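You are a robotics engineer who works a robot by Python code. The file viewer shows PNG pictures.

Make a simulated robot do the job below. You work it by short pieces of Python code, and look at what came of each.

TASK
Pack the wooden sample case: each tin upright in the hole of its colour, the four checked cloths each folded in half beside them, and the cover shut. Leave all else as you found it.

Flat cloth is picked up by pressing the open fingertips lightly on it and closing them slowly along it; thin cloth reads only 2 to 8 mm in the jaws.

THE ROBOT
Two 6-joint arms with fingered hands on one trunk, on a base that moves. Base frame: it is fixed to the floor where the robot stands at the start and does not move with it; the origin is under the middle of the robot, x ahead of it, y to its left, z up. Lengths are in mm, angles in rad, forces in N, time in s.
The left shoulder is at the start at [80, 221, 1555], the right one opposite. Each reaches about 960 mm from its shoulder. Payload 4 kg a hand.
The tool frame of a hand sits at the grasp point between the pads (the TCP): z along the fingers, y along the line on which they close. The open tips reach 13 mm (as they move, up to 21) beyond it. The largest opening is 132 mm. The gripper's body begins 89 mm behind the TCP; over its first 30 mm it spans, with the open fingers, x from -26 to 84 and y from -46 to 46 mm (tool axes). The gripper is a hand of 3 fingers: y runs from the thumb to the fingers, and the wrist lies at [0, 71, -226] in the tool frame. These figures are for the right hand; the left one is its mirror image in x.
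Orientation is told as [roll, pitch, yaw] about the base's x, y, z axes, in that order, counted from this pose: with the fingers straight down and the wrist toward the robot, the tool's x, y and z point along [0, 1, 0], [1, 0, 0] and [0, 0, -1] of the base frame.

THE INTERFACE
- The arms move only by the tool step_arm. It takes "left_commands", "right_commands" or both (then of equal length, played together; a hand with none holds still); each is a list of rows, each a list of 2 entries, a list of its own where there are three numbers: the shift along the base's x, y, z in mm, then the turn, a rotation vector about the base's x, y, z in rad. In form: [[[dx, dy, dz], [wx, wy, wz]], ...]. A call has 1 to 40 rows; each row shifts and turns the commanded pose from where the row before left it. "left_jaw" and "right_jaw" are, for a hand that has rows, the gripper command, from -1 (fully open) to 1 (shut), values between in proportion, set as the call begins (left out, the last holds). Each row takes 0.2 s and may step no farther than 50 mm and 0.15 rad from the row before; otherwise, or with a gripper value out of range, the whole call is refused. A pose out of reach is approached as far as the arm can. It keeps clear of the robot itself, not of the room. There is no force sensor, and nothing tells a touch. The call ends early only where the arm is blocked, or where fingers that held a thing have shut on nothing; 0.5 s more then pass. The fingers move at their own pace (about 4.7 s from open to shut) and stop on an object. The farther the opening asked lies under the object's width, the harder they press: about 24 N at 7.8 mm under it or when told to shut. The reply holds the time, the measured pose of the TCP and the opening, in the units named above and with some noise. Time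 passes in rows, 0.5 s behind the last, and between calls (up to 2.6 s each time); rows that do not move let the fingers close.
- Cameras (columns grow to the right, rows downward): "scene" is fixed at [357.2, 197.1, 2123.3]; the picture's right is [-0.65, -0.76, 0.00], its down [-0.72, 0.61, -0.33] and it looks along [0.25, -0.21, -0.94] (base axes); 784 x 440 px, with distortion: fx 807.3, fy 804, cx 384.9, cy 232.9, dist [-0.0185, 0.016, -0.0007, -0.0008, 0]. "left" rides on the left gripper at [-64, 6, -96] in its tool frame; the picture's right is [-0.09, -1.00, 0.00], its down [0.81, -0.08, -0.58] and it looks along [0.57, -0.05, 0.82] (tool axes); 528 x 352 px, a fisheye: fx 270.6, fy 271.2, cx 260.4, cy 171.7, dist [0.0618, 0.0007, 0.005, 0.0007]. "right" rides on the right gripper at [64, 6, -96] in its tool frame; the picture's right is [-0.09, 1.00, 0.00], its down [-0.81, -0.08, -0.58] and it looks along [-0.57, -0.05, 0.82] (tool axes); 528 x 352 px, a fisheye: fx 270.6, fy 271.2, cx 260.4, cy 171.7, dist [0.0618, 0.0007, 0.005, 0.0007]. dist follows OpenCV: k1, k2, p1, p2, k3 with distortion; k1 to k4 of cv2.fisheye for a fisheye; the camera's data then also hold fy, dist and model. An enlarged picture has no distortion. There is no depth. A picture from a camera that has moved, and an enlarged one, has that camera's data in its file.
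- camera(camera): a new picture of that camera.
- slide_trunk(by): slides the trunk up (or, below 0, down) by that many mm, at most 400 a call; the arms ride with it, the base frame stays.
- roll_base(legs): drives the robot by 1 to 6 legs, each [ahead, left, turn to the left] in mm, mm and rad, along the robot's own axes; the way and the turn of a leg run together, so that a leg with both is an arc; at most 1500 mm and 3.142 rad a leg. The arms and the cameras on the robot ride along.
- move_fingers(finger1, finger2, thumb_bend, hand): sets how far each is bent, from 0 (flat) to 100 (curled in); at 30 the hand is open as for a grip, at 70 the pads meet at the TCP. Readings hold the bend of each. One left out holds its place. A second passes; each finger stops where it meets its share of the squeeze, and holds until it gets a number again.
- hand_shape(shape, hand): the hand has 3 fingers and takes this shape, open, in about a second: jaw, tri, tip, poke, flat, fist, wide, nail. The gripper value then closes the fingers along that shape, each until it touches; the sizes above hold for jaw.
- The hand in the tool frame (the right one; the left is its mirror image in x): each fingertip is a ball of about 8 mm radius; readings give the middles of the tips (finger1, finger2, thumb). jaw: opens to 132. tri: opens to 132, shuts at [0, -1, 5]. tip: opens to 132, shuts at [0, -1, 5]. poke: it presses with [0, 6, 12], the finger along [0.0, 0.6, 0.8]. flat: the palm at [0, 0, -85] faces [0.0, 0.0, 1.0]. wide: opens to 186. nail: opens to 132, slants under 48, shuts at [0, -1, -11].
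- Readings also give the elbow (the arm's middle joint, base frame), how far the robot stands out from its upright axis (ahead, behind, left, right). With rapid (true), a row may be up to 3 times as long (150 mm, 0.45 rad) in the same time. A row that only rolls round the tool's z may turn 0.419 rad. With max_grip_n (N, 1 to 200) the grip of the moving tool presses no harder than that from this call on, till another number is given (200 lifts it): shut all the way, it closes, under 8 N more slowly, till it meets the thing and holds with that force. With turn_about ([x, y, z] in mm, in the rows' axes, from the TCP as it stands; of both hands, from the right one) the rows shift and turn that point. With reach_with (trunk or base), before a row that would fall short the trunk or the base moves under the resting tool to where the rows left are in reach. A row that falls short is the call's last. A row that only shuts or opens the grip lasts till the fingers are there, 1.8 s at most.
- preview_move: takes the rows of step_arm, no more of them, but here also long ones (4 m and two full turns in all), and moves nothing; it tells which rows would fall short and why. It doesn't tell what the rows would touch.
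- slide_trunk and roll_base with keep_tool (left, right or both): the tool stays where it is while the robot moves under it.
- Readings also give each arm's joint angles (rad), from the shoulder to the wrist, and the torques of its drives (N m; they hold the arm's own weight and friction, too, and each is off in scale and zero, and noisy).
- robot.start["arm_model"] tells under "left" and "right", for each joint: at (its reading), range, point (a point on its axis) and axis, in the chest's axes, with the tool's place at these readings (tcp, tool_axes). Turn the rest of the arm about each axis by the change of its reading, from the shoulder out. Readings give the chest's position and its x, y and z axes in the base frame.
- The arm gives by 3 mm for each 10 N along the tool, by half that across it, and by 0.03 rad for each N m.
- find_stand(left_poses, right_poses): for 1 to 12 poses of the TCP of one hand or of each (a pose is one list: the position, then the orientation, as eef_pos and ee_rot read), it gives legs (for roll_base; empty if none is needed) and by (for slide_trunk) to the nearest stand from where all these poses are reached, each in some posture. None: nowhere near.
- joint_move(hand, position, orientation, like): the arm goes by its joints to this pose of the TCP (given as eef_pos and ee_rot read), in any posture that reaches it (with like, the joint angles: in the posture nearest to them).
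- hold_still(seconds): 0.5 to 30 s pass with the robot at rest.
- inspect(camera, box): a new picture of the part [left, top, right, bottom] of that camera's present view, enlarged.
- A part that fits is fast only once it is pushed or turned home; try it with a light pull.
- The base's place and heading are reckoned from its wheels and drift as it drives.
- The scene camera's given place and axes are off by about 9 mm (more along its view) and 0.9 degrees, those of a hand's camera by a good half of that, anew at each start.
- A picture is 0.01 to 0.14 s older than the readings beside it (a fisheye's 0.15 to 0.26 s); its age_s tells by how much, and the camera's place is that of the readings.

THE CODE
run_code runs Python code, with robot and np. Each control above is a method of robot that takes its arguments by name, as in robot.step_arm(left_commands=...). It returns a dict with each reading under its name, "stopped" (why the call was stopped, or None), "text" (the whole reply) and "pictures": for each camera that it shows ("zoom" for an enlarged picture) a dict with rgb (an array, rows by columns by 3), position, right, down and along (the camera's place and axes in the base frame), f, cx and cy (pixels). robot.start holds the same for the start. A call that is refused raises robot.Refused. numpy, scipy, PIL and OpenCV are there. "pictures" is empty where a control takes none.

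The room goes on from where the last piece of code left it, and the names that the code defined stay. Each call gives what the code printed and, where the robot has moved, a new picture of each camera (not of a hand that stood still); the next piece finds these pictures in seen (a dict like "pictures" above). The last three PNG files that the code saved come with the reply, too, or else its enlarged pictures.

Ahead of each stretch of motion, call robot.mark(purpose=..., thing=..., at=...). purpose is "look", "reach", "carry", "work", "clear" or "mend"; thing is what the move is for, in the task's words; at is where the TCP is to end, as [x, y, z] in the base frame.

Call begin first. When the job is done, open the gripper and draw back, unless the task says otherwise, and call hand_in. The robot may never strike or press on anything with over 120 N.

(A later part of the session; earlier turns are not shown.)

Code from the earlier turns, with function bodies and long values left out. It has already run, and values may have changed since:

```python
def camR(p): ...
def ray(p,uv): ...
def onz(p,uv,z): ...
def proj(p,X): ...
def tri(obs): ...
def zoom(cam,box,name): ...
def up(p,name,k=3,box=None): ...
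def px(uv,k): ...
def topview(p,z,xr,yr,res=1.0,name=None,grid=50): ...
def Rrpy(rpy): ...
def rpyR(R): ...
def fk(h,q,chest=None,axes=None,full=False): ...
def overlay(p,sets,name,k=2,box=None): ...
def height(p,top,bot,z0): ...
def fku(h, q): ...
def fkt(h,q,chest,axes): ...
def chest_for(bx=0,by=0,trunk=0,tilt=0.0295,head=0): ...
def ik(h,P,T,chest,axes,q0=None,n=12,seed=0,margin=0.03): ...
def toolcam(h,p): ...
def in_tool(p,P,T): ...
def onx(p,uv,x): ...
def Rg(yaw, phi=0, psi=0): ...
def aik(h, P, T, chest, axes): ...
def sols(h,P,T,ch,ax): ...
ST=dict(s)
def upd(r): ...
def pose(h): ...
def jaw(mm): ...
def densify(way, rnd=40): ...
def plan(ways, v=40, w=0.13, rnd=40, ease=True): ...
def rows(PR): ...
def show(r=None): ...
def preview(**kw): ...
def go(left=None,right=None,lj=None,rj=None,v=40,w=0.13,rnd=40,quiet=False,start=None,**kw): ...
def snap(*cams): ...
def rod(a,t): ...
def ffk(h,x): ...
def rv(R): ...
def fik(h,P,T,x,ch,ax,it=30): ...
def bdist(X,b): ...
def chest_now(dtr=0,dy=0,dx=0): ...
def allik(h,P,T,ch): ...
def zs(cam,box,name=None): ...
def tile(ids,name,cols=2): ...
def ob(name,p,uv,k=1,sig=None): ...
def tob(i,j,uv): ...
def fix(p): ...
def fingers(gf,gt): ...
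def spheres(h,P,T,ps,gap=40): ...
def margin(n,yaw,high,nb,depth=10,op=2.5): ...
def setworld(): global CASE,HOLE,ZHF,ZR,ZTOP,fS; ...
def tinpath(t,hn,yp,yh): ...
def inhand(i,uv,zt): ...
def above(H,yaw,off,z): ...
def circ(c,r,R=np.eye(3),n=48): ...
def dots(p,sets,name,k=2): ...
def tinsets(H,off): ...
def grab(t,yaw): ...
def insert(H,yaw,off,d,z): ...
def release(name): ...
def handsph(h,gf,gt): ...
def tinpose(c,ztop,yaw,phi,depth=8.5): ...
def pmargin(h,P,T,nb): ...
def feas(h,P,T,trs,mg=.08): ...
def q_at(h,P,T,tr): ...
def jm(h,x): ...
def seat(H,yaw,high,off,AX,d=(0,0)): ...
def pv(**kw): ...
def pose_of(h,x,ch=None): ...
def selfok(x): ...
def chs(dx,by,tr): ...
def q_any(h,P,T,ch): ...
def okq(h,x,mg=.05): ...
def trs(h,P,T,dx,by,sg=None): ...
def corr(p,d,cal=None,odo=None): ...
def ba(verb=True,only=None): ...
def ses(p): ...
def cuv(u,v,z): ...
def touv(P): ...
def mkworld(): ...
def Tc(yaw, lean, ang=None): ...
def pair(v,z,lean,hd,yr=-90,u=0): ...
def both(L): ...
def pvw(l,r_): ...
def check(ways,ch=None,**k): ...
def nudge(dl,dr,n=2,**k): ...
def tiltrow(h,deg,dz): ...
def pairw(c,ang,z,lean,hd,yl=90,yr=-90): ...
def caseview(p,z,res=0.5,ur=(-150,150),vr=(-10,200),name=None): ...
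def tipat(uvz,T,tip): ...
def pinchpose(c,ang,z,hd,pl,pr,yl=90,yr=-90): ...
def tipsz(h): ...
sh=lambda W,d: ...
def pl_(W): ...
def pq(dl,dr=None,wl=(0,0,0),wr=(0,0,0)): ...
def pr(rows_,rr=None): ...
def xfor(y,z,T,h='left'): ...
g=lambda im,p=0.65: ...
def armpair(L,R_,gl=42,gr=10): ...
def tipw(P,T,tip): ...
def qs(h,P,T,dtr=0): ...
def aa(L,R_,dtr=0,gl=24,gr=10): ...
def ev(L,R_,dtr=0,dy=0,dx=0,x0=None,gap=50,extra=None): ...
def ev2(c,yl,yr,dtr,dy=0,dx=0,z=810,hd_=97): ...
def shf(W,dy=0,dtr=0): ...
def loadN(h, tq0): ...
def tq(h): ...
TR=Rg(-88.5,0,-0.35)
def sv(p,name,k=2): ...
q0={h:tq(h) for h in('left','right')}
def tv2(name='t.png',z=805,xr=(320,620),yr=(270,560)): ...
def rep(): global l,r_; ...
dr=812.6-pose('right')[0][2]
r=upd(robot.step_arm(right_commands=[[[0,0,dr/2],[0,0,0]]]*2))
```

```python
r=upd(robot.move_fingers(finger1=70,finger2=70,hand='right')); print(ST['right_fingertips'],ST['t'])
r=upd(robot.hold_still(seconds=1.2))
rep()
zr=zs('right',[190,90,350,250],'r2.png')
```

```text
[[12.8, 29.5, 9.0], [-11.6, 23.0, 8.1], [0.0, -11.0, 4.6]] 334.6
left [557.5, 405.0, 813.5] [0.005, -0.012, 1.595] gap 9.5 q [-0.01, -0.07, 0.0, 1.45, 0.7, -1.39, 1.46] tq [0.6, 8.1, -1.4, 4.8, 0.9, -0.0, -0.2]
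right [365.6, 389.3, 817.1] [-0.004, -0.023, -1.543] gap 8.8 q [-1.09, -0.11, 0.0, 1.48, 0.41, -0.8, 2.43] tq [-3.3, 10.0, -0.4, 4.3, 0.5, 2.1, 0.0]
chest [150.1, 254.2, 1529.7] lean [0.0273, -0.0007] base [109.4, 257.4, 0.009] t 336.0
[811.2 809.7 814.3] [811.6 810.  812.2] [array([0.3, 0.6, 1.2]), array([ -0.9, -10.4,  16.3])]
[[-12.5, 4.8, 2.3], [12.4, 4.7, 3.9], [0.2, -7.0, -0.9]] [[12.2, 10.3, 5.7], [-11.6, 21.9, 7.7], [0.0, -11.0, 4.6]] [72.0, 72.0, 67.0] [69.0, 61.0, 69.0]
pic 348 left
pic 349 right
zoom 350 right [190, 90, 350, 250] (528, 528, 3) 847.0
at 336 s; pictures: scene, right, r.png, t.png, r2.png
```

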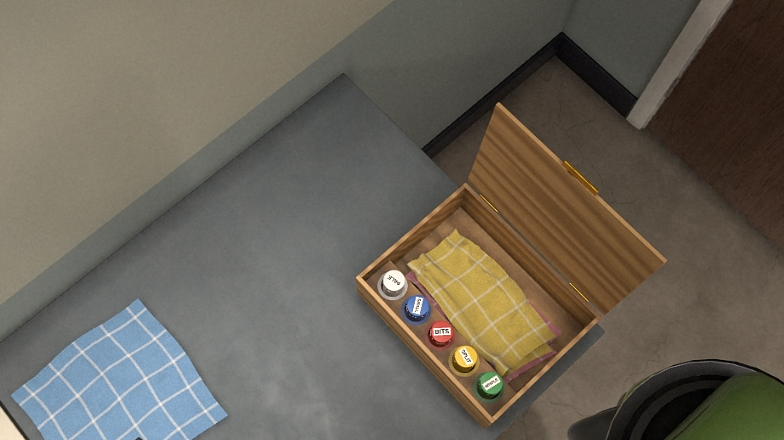

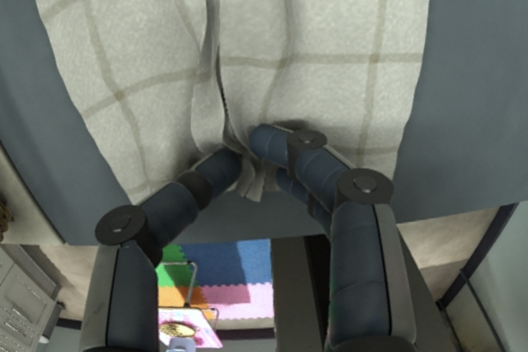

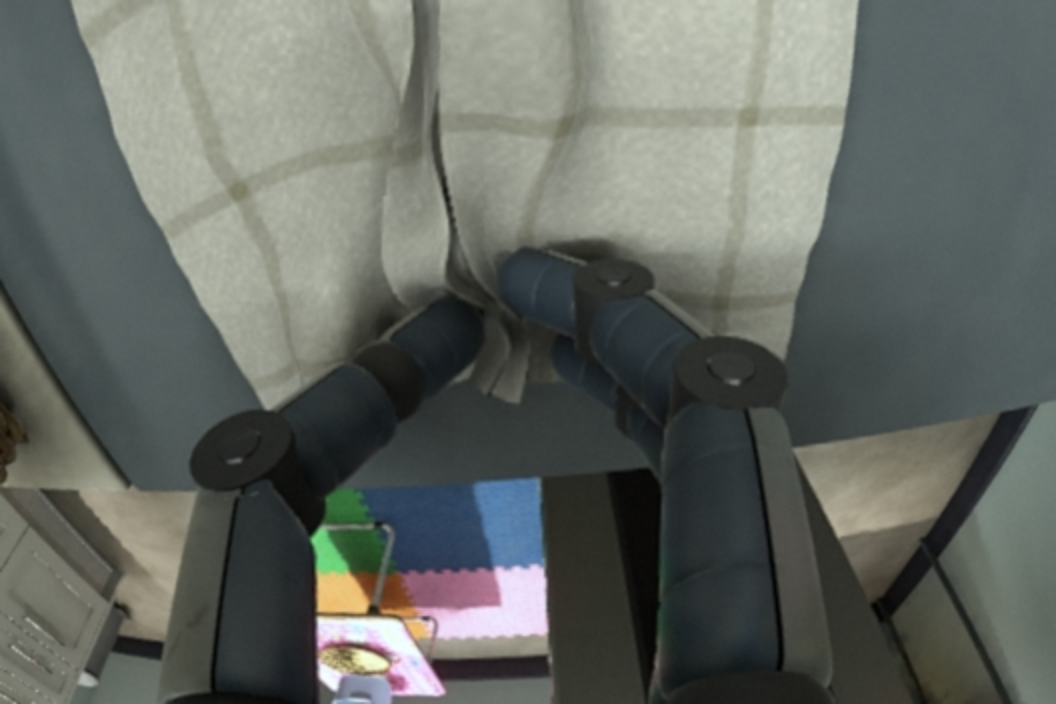

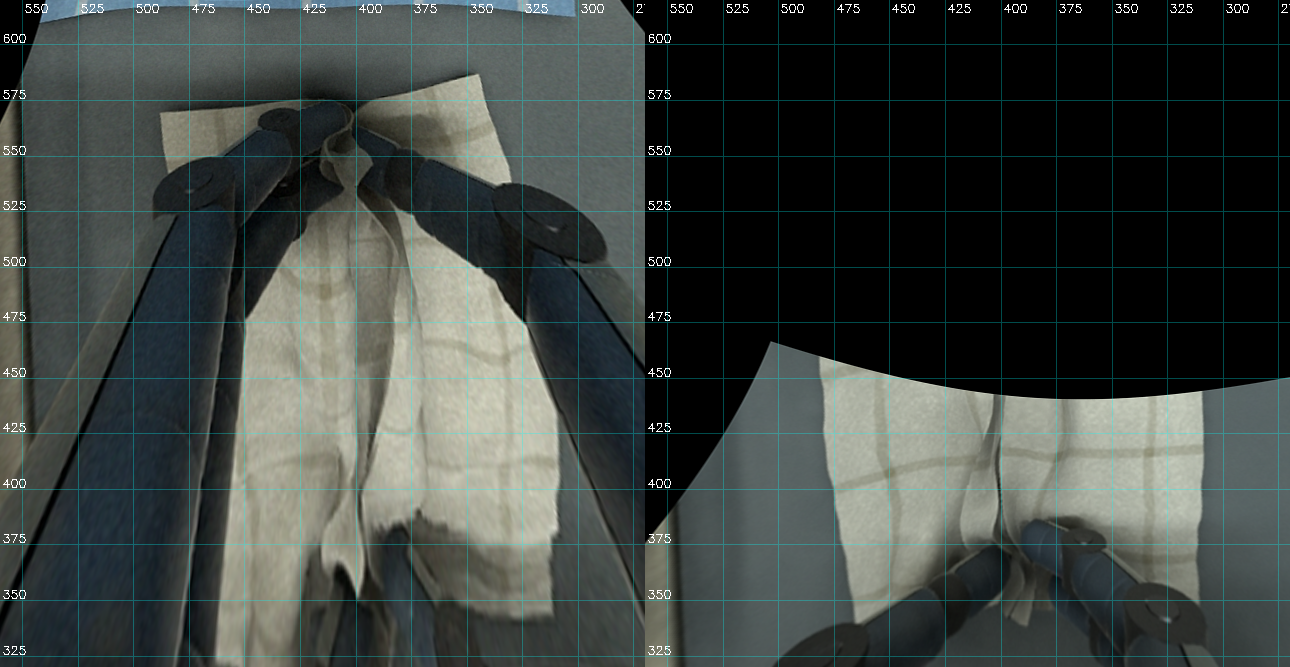

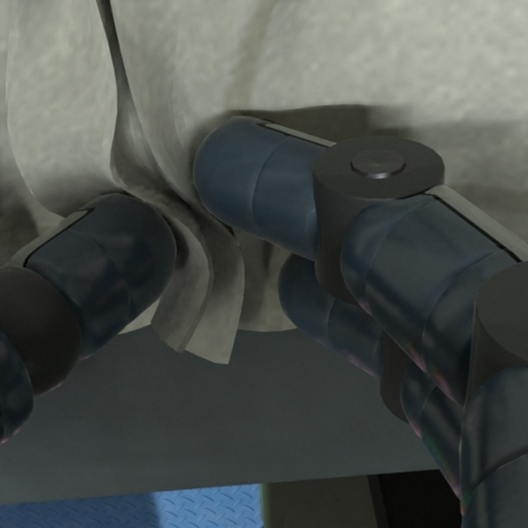

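```python
robot.mark(purpose='mend',thing='white cloth',at=[367,404,814])
r=upd(robot.move_fingers(finger1=52,finger2=52,hand='right')); show(r); print(ST['right_fingertips'])
TR2=Rg(-88.5,0,-1.1)
r=upd(robot.step_arm(right_commands=[[[0,0,7],[0,0,0]]]*3+[[[0.5,6,2],[0,0,0]]]*2)); show(r)
r=upd(robot.move_fingers(thumb_bend=60,hand='right')); print(ST['right_fingertips'])
rep()
```

```text
left [557.6, 405.8, 813.4] [0.007, -0.01, 1.597] gap 9.5 q [-0.02, -0.07, 0.0, 1.45, 0.7, -1.39, 1.46] tq [1.3, 8.0, -1.8, 4.5, 0.5, -0.0, -0.2]
right [365.6, 393.3, 814.6] [0.0, -0.007, -1.545] gap 31.3 q [-1.09, -0.11, 0.0, 1.48, 0.42, -0.78, 2.42] tq [-1.6, 6.1, 1.1, 6.5, -0.2, 0.4, 0.1]
chest [150.7, 256.3, 1529.7] lean [0.0277, 0.0006] base [109.4, 257.4, 0.009] t 337.2
[[11.9, 36.3, 4.9], [-12.0, 35.6, 4.8], [0.2, -8.8, 2.7]]
left [557.6, 405.7, 813.4] [0.007, -0.012, 1.597] gap 9.5 q [-0.02, -0.07, 0.0, 1.45, 0.7, -1.39, 1.46] tq [1.4, 8.1, -1.2, 4.4, 0.6, 0.0, -0.2]
right [365.7, 404.1, 837.4] [0.0, -0.009, -1.545] gap 34.6 q [-1.11, -0.1, 0.0, 1.54, 0.38, -0.84, 2.48] tq [-2.2, 8.9, 0.4, 7.1, 0.1, 0.7, 0.0]
chest [150.9, 256.1, 1529.6] lean [0.0278, 0.0005] base [109.4, 257.4, 0.009] t 338.9
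[[12.0, 37.9, 5.2], [-12.3, 37.6, 5.9], [-0.3, -25.0, 3.8]]
left [557.7, 405.8, 813.4] [0.007, -0.012, 1.597] gap 9.5 q [-0.02, -0.07, 0.0, 1.45, 0.7, -1.39, 1.46] tq [1.5, 7.9, -1.6, 4.4, 0.5, 0.0, -0.1]
right [366.1, 404.1, 837.3] [0.0, -0.009, -1.545] gap 48.9 q [-1.1, -0.1, 0.0, 1.54, 0.38, -0.84, 2.48] tq [-2.3, 9.2, 1.4, 7.9, -0.1, 0.9, 0.2]
chest [150.9, 256.1, 1529.6] lean [0.0279, 0.0006] base [109.4, 257.4, 0.009] t 339.8
[811.1 809.6 814.2] [832.4 831.7 833.3] [array([-0. , -1.6,  2.5]), array([ 1.2,  1.3, -2.3])]
[[-12.5, 4.8, 2.3], [12.4, 4.7, 3.9], [0.2, -7.0, -0.9]] [[12.0, 37.9, 5.2], [-12.3, 37.6, 5.9], [-0.3, -25.0, 3.8]] [72.0, 72.0, 67.0] [52.0, 52.0, 60.0]
pic 351 left
pic 352 right
at 340 s; pictures: scene, right, l.png, r.png, t.png
```

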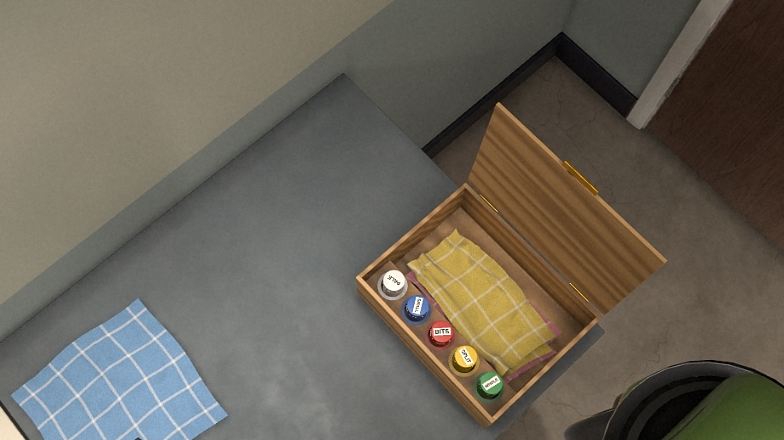

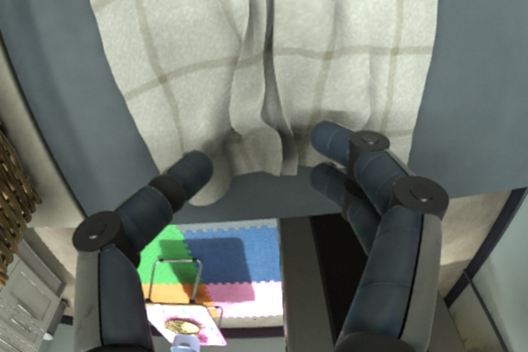

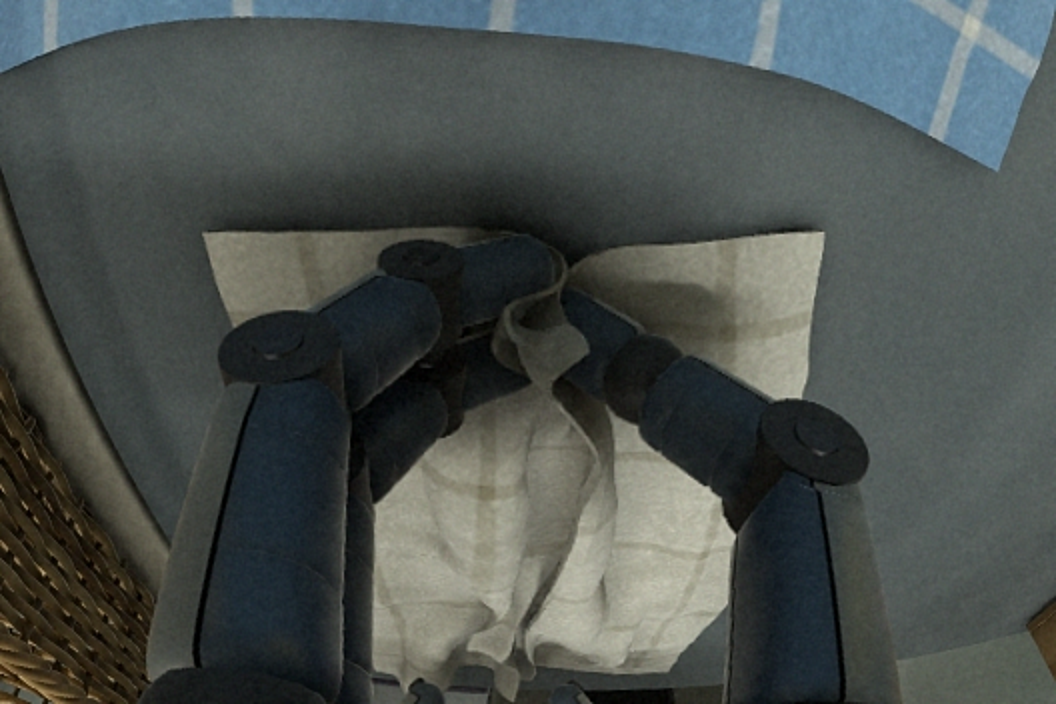

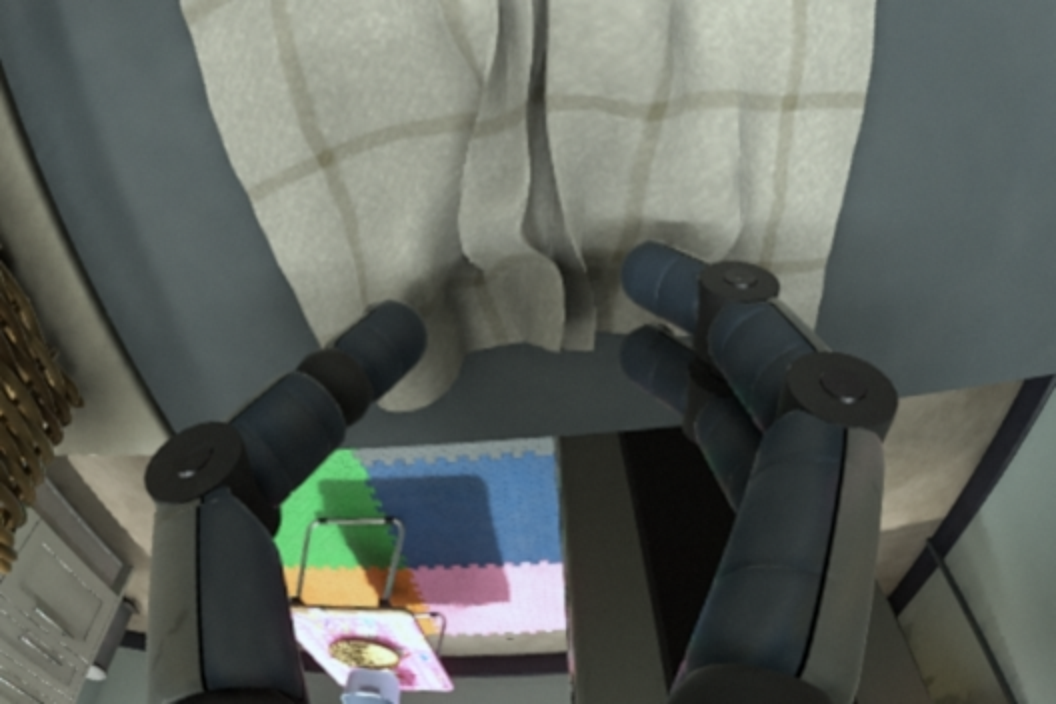

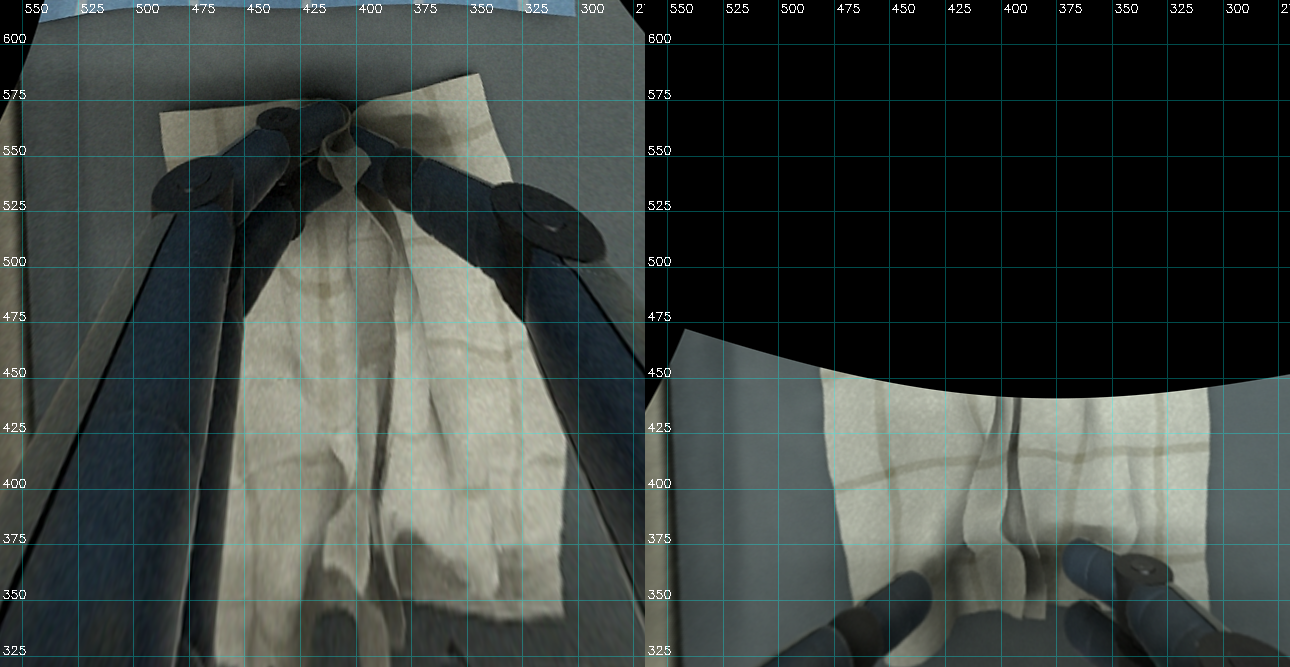

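```python
go(right=[(np.array([368,405,821.]),TR2)],v=7,quiet=True); show(ST)
q0['right']=tq('right')
dr=812.8-pose('right')[0][2]
r=upd(robot.step_arm(right_commands=[[[0,0,dr/2],[0,0,0]]]*2)); print(tipsz('right'),loadN('right',q0['right']))
r=upd(robot.move_fingers(finger1=31,finger2=31,thumb_bend=31,hand='right'))
rep()
```

```text
left [557.7, 405.8, 813.4] [0.007, -0.01, 1.597] gap 9.5 q [-0.02, -0.07, 0.0, 1.45, 0.7, -1.39, 1.46] tq [1.6, 7.8, -1.2, 4.7, 0.6, 0.1, -0.2]
right [368.1, 405.1, 821.5] [0.0, -0.017, -1.543] gap 48.9 q [-1.1, -0.08, 0.0, 1.47, 0.4, -0.8, 2.45] tq [-3.1, 8.8, 0.3, 7.3, 0.0, 1.0, 0.0]
chest [150.9, 256.2, 1529.6] lean [0.0279, 0.0006] base [109.4, 257.4, 0.009] t 341.0
[810.2 809.5 811.1] [-1.8 -3.2  8. ]
left [557.5, 405.0, 813.5] [0.007, -0.014, 1.595] gap 9.5 q [-0.01, -0.07, 0.0, 1.45, 0.7, -1.39, 1.46] tq [0.4, 7.7, -1.1, 4.4, 0.9, 0.0, -0.1]
right [368.2, 403.7, 816.6] [0.0, 0.0, -1.545] gap 104.9 q [-1.09, -0.08, 0.0, 1.45, 0.42, -0.78, 2.42] tq [-3.8, 9.2, 0.5, 4.1, 0.3, 1.1, 0.1]
chest [150.2, 254.1, 1529.7] lean [0.0274, -0.0007] base [109.4, 257.3, 0.009] t 343.2
[811.2 809.8 814.3] [809.9 810.1 808.5] [array([0.1, 1.2, 2.8]), array([-1.4, -8.4, 14.3])]
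[[-12.5, 4.8, 2.3], [12.4, 4.7, 3.9], [0.2, -7.0, -0.9]] [[12.4, 67.1, 6.7], [-12.1, 67.9, 6.5], [-0.1, -53.7, 8.1]] [72.0, 72.0, 67.0] [34.0, 34.0, 37.0]
pic 353 left
pic 354 right
at 344 s; pictures: scene, right, l.png, r.png, t.png
```

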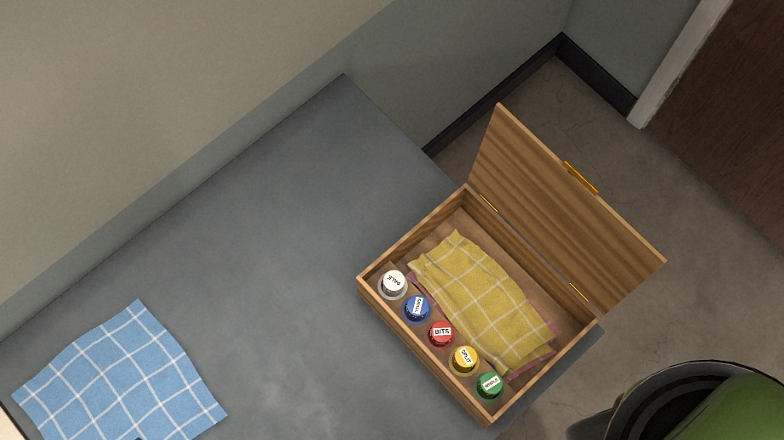

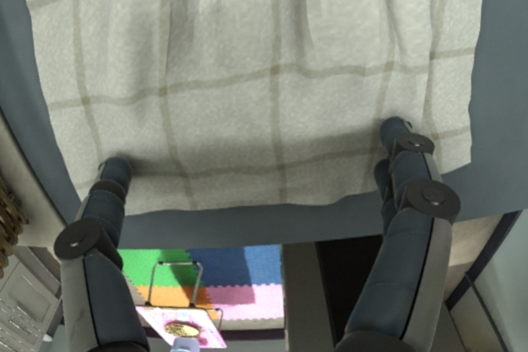

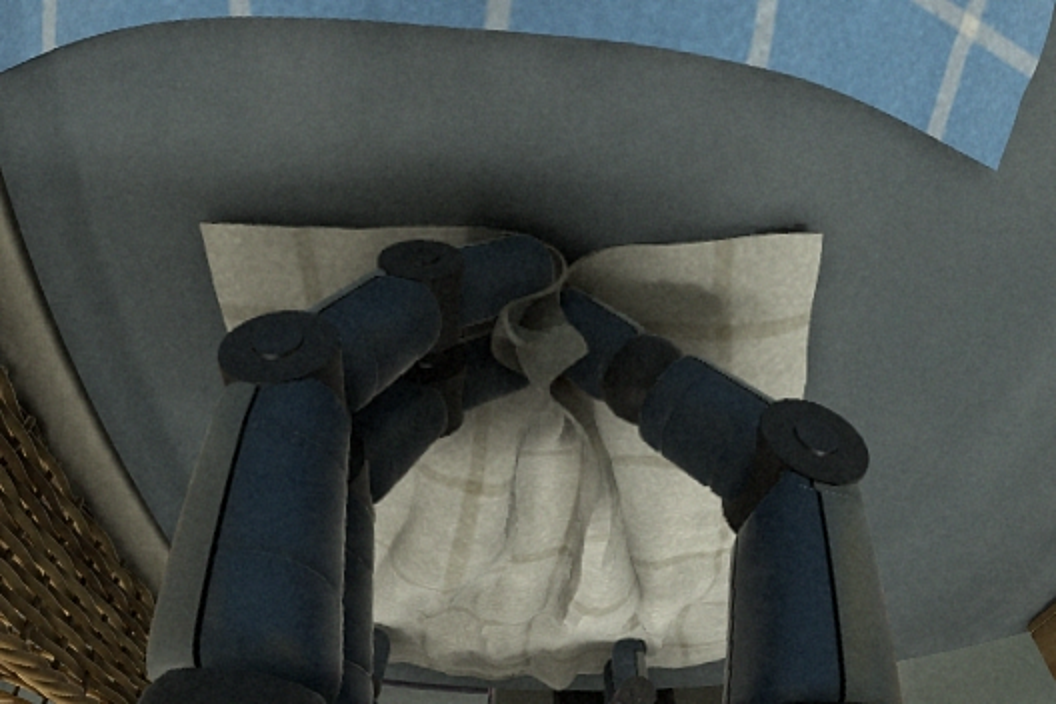

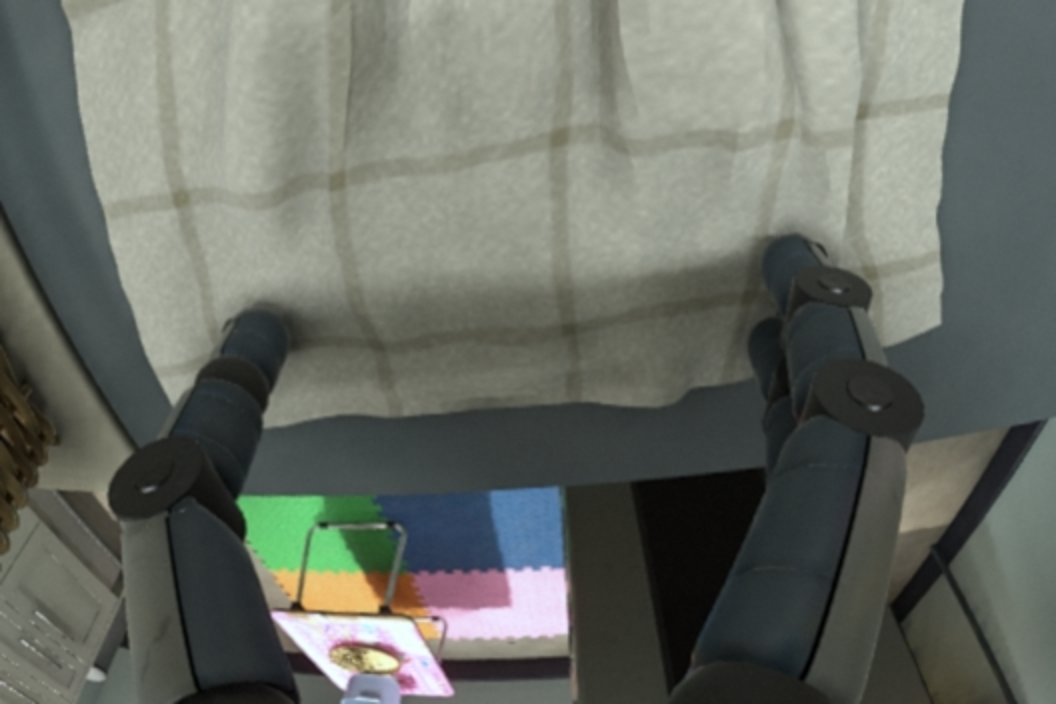

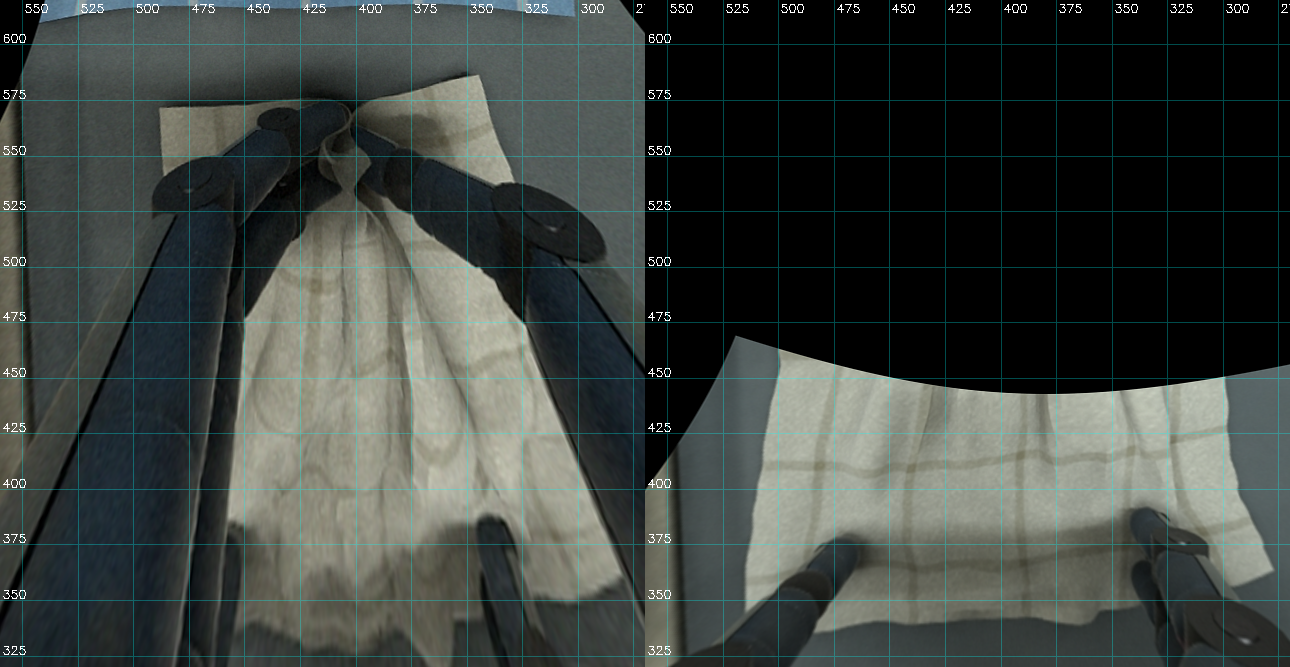

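```python
robot.mark(purpose='work',thing='white cloth',at=[370,345,814])
TR3=Rg(-88.5,0,-1.6)
r=upd(robot.step_arm(right_commands=[[[0,0,4],[0,0,0]]]+[[[0,0,6],[0,0,0]]]*2)); show(r)
r=upd(robot.move_fingers(finger1=68,finger2=68,thumb_bend=30,hand='right')); print(ST['right_fingertips'])
go(right=[(np.array([370,345,828.]),TR3)],v=5,quiet=True); show(ST); print(ST['right_fingertips'],ST['right_bend'])
go(right=[(np.array([370,345,821.]),TR3)],v=4,quiet=True); 
q0['right']=tq('right')
rep()
```

```text
left [557.6, 405.7, 813.4] [0.007, -0.012, 1.597] gap 9.5 q [-0.02, -0.07, 0.0, 1.45, 0.7, -1.39, 1.46] tq [1.7, 8.2, -1.6, 4.2, 0.6, -0.1, -0.1]
right [368.0, 405.1, 828.2] [0.0, -0.018, -1.543] gap 130.9 q [-1.1, -0.08, 0.0, 1.5, 0.39, -0.82, 2.46] tq [-1.6, 9.0, -0.4, 7.7, -0.2, 0.6, 0.2]
chest [150.9, 256.0, 1529.6] lean [0.0278, 0.0005] base [109.4, 257.4, 0.009] t 345.1
[[11.8, 14.5, 7.5], [-11.8, 13.8, 6.1], [0.7, -74.9, 3.9]]
left [557.7, 405.6, 813.4] [0.007, -0.012, 1.597] gap 9.5 q [-0.02, -0.07, 0.0, 1.45, 0.7, -1.39, 1.46] tq [0.9, 8.1, -1.8, 4.4, 0.6, 0.0, -0.2]
right [369.4, 345.5, 829.0] [0.0, -0.023, -1.543] gap 72.8 q [-1.01, -0.22, 0.0, 1.62, 0.44, -0.86, 2.35] tq [-1.8, 6.1, -0.6, 7.3, 0.2, 0.6, 0.2]
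chest [150.8, 255.8, 1529.7] lean [0.0278, 0.0004] base [109.4, 257.4, 0.009] t 349.7
[[12.4, 12.3, 4.8], [-12.4, 11.5, 5.3], [0.7, -74.9, 3.9]] [68.0, 68.0, 25.0]
left [557.7, 405.6, 813.4] [0.007, -0.012, 1.597] gap 9.5 q [-0.02, -0.07, 0.0, 1.45, 0.7, -1.39, 1.46] tq [0.5, 7.8, -1.3, 4.4, 0.7, -0.0, -0.2]
right [370.0, 344.2, 820.9] [0.0, -0.031, -1.55] gap 72.8 q [-1.01, -0.21, 0.0, 1.59, 0.44, -0.84, 2.35] tq [-2.4, 7.9, 0.2, 7.4, 0.0, 0.9, 0.0]
chest [150.8, 255.8, 1529.6] lean [0.0278, 0.0004] base [109.4, 257.4, 0.009] t 350.8
[811.1 809.6 814.2] [816.5 816.  814.7] [array([0.1, 0.8, 2.5]), array([0., 0., 0.])]
[[-12.5, 4.8, 2.3], [12.4, 4.7, 3.9], [0.2, -7.0, -0.9]] [[12.4, 12.3, 4.8], [-12.4, 11.5, 5.3], [0.7, -74.9, 3.9]] [72.0, 72.0, 67.0] [68.0, 68.0, 25.0]
pic 355 left
pic 356 right
at 351 s; pictures: scene, right, l.png, r.png, t.png
```

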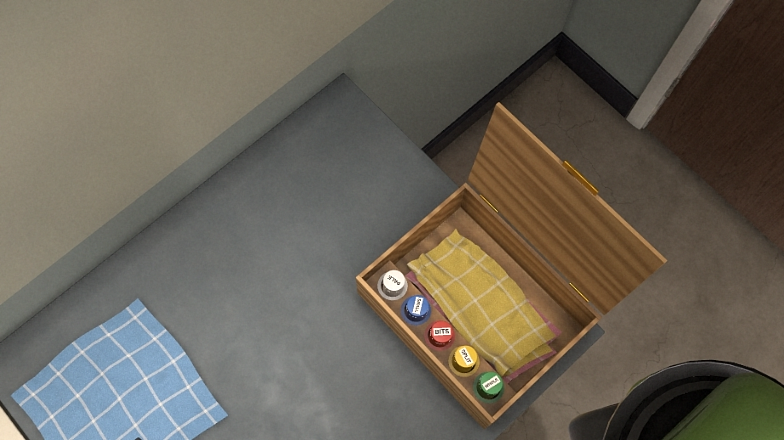

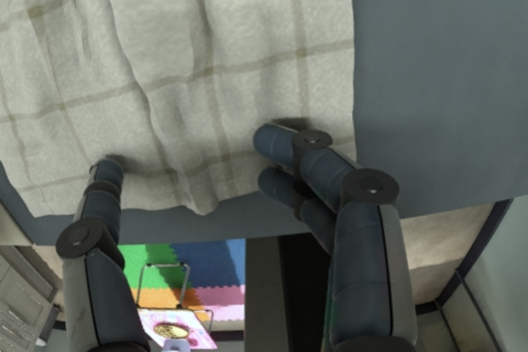

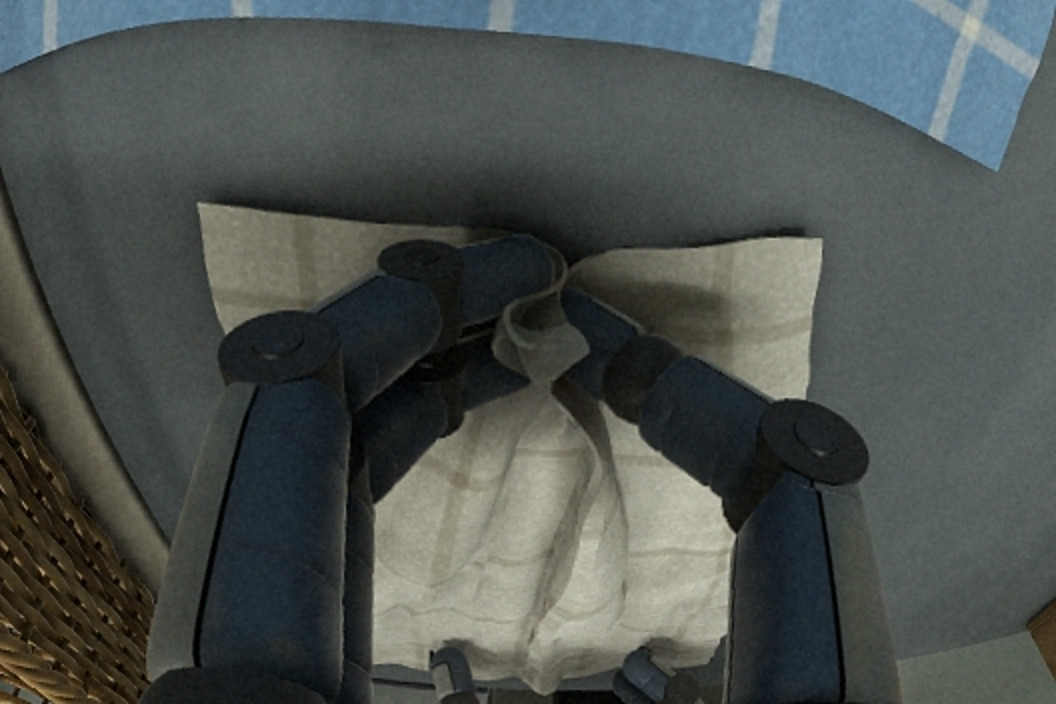

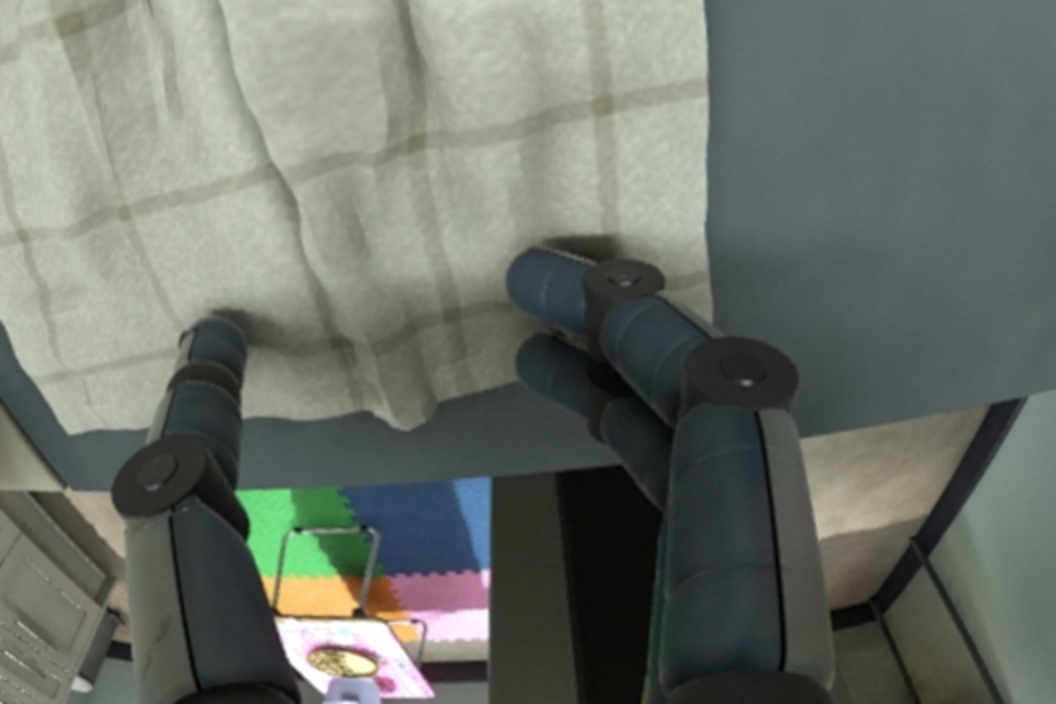

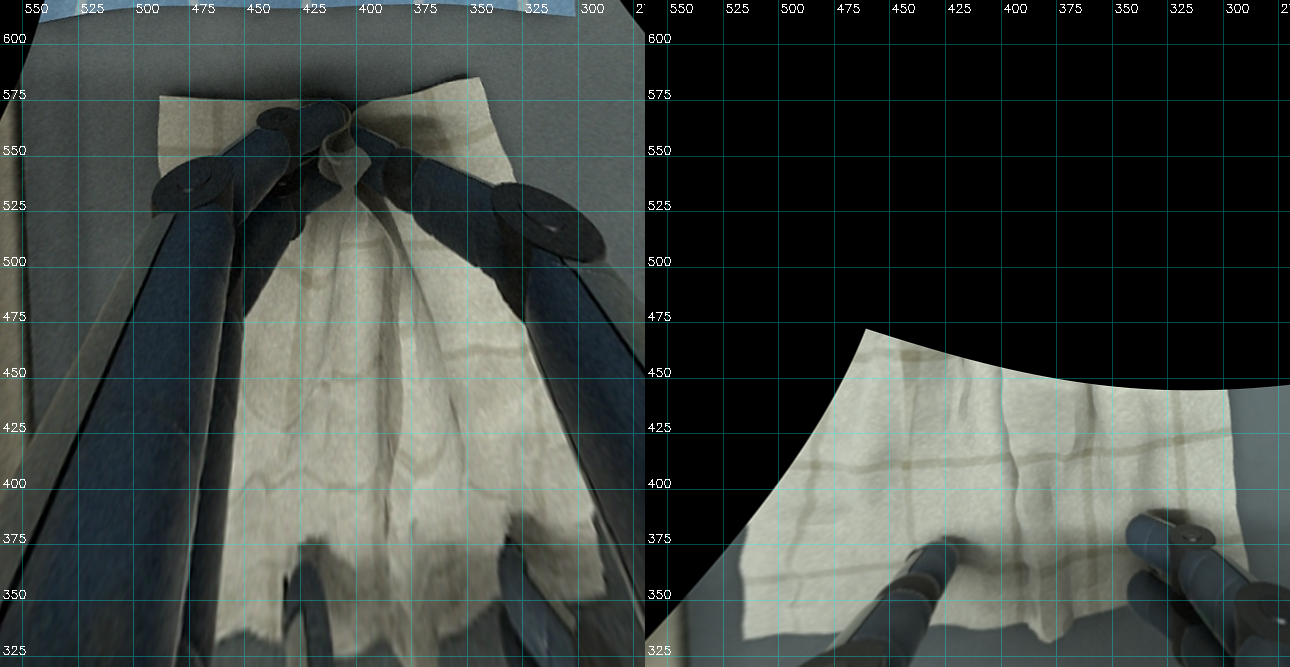

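```python
robot.mark(purpose='work',thing='white cloth',at=[370,385,814])
TR3=Rg(-88.5,0,-1.5)
go(right=[(np.array([370,350,836.]),TR3),(np.array([370,385.5,836.]),TR3)],v=12,rnd=8,quiet=True,rj=62)
r=upd(robot.move_fingers(finger1=49,finger2=49,thumb_bend=50,hand='right')); print(ST['right_fingertips'])
go(right=[(np.array([370,385.5,821.]),TR3)],v=6,quiet=True); show(ST)
q0['right']=tq('right')
dr=811.8-pose('right')[0][2]
r=upd(robot.step_arm(right_commands=[[[0,0,dr/2],[0,0,0]]]*2))
rep()
```

```text
[[12.0, 41.6, 5.1], [-12.0, 42.1, 5.5], [-0.3, -41.8, 3.7]]
left [557.7, 405.7, 813.4] [0.007, -0.012, 1.597] gap 9.5 q [-0.02, -0.07, 0.0, 1.45, 0.7, -1.39, 1.46] tq [1.6, 7.6, -1.2, 4.3, 0.5, 0.0, -0.1]
right [369.4, 385.3, 821.0] [0.002, -0.031, -1.548] gap 70.2 q [-1.08, -0.12, 0.0, 1.51, 0.4, -0.82, 2.44] tq [-2.3, 8.9, 0.0, 6.8, -0.1, 0.7, 0.2]
chest [150.9, 256.0, 1529.6] lean [0.0279, 0.0005] base [109.4, 257.4, 0.009] t 354.6
left [557.5, 405.5, 813.4] [0.005, -0.012, 1.597] gap 9.5 q [-0.02, -0.07, 0.0, 1.45, 0.7, -1.39, 1.46] tq [1.1, 8.5, -1.6, 3.7, 0.7, 0.0, -0.1]
right [369.7, 386.3, 814.9] [0.0, -0.021, -1.546] gap 69.4 q [-1.07, -0.11, 0.0, 1.48, 0.42, -0.8, 2.41] tq [-2.1, 6.6, -0.2, 5.8, -0.2, 0.6, 0.0]
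chest [150.3, 255.6, 1529.8] lean [0.0275, 0.0002] base [109.4, 257.3, 0.009] t 355.3
[811.1 809.6 814.2] [810.7 810.3 810.8] [array([-2. ,  0.1,  5.5]), array([0.4, 2.4, 1.1])]
[[-12.5, 4.8, 2.3], [12.4, 4.7, 3.9], [0.2, -7.0, -0.9]] [[12.0, 41.6, 5.1], [-12.0, 42.1, 5.5], [0.0, -41.3, 3.2]] [72.0, 72.0, 67.0] [49.0, 49.0, 50.0]
pic 357 left
pic 358 right
at 355 s; pictures: scene, right, l.png, r.png, t.png
```

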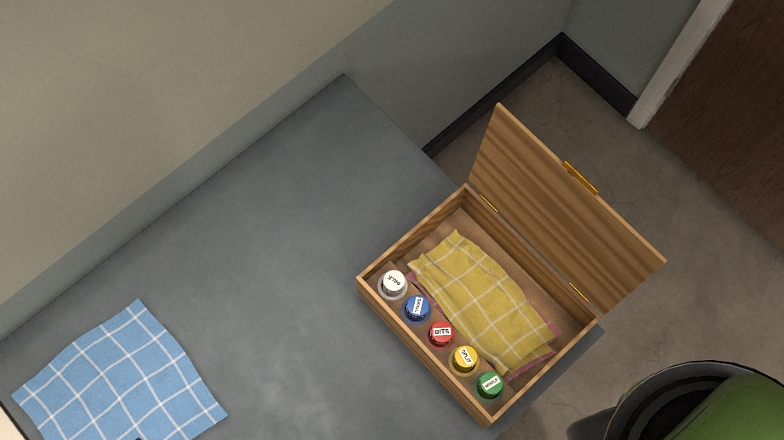

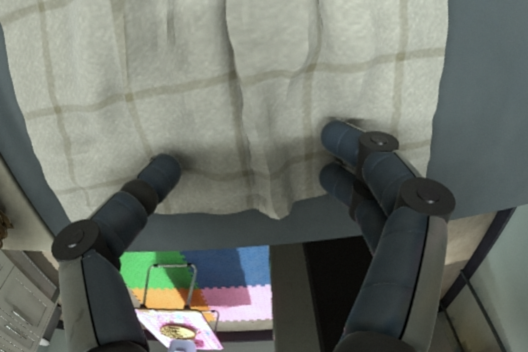

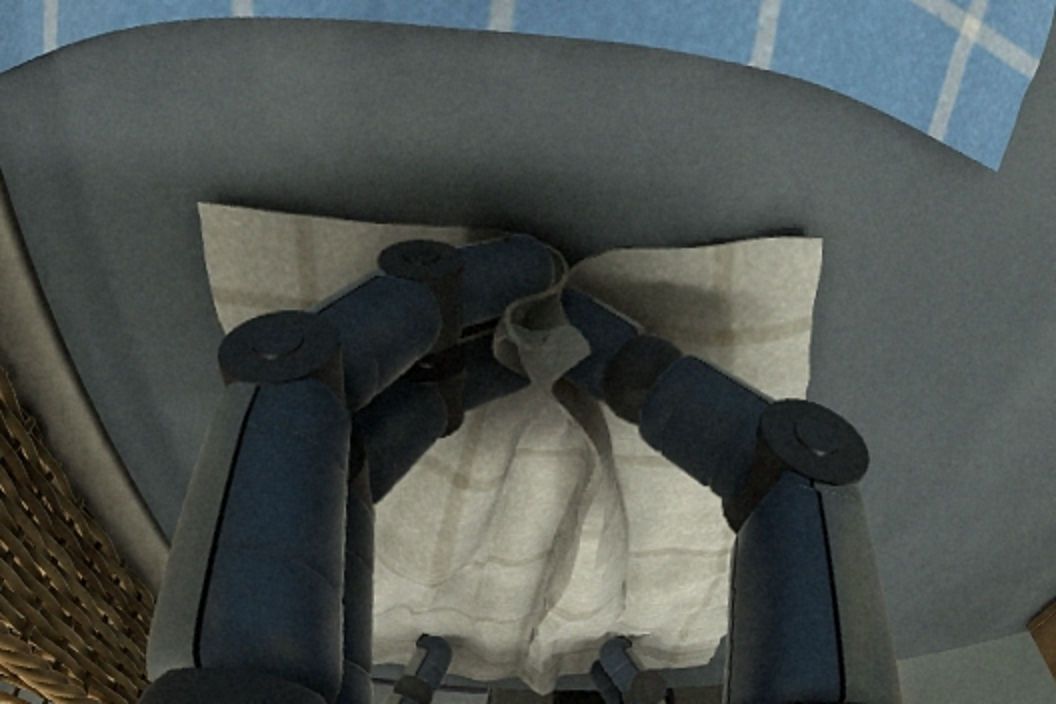

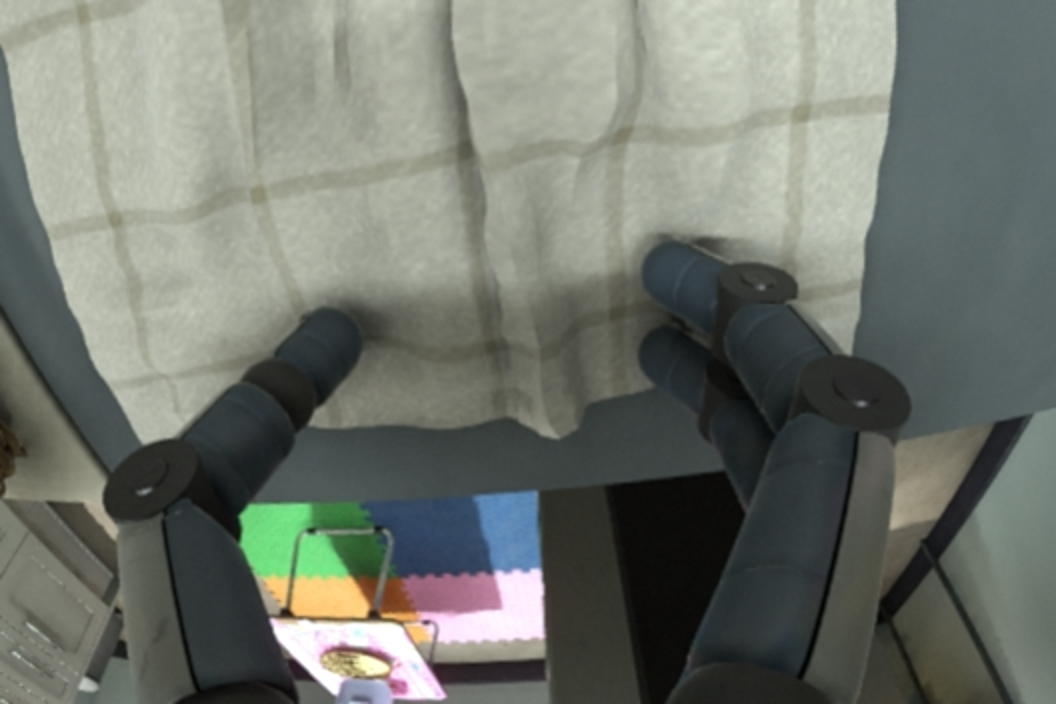

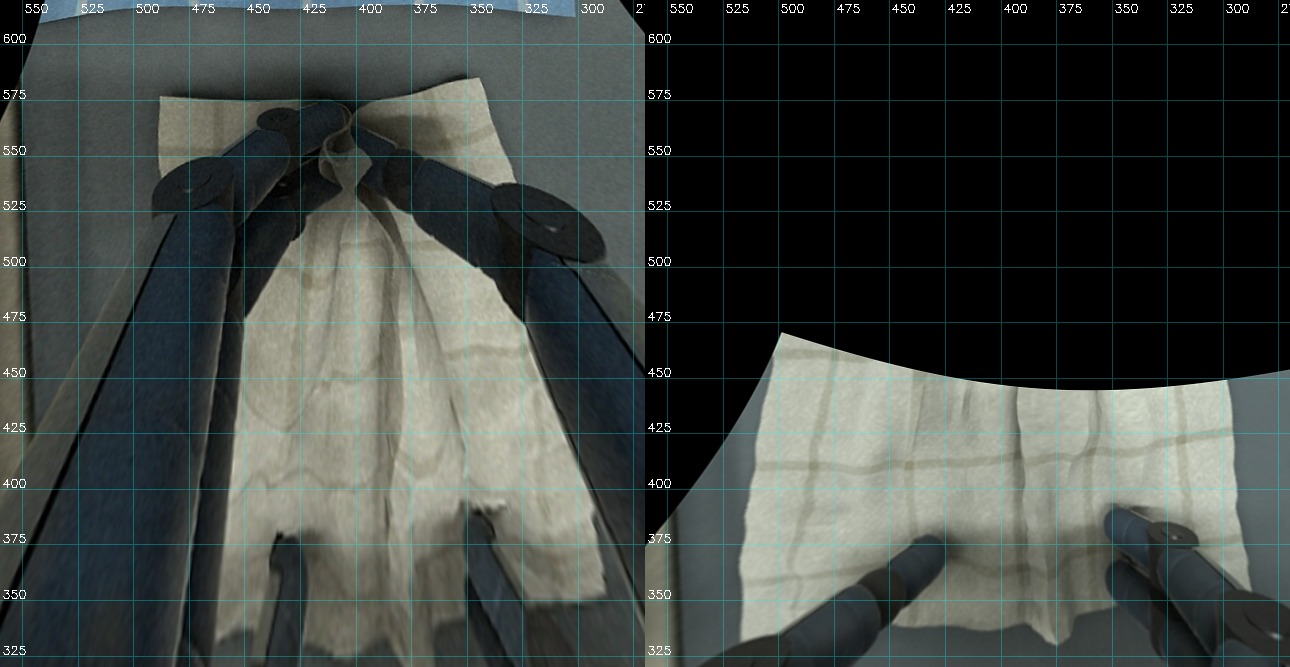

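```python
r=upd(robot.move_fingers(finger1=63,finger2=63,hand='right'))
rep()
zr=zs('right',[170,90,370,260],'r2.png')
```

```text
left [557.4, 405.4, 813.4] [0.005, -0.012, 1.597] gap 9.5 q [-0.02, -0.07, 0.0, 1.45, 0.7, -1.39, 1.46] tq [0.9, 7.9, -1.3, 4.3, 0.8, 0.0, -0.1]
right [369.9, 384.5, 815.4] [0.002, -0.028, -1.546] gap 57.1 q [-1.07, -0.11, 0.0, 1.49, 0.41, -0.81, 2.42] tq [-3.2, 8.0, 0.4, 5.1, -0.3, 1.3, -0.1]
chest [149.9, 255.2, 1529.7] lean [0.0272, 0.0] base [109.4, 257.3, 0.009] t 356.3
[811.1 809.6 814.2] [809.  809.9 810.5] [array([-0.3,  0.1,  3.1]), array([ 0.1, -3.3,  7.3])]
[[-12.5, 4.8, 2.3], [12.4, 4.7, 3.9], [0.2, -7.0, -0.9]] [[12.2, 29.0, 7.2], [-12.1, 22.3, 6.1], [0.0, -43.0, 3.7]] [72.0, 72.0, 67.0] [57.0, 62.0, 49.0]
pic 359 left
pic 360 right
zoom 361 right [170, 90, 370, 260] (528, 528, 3) 666.0
at 356 s; pictures: scene, right, r.png, t.png, r2.png
```

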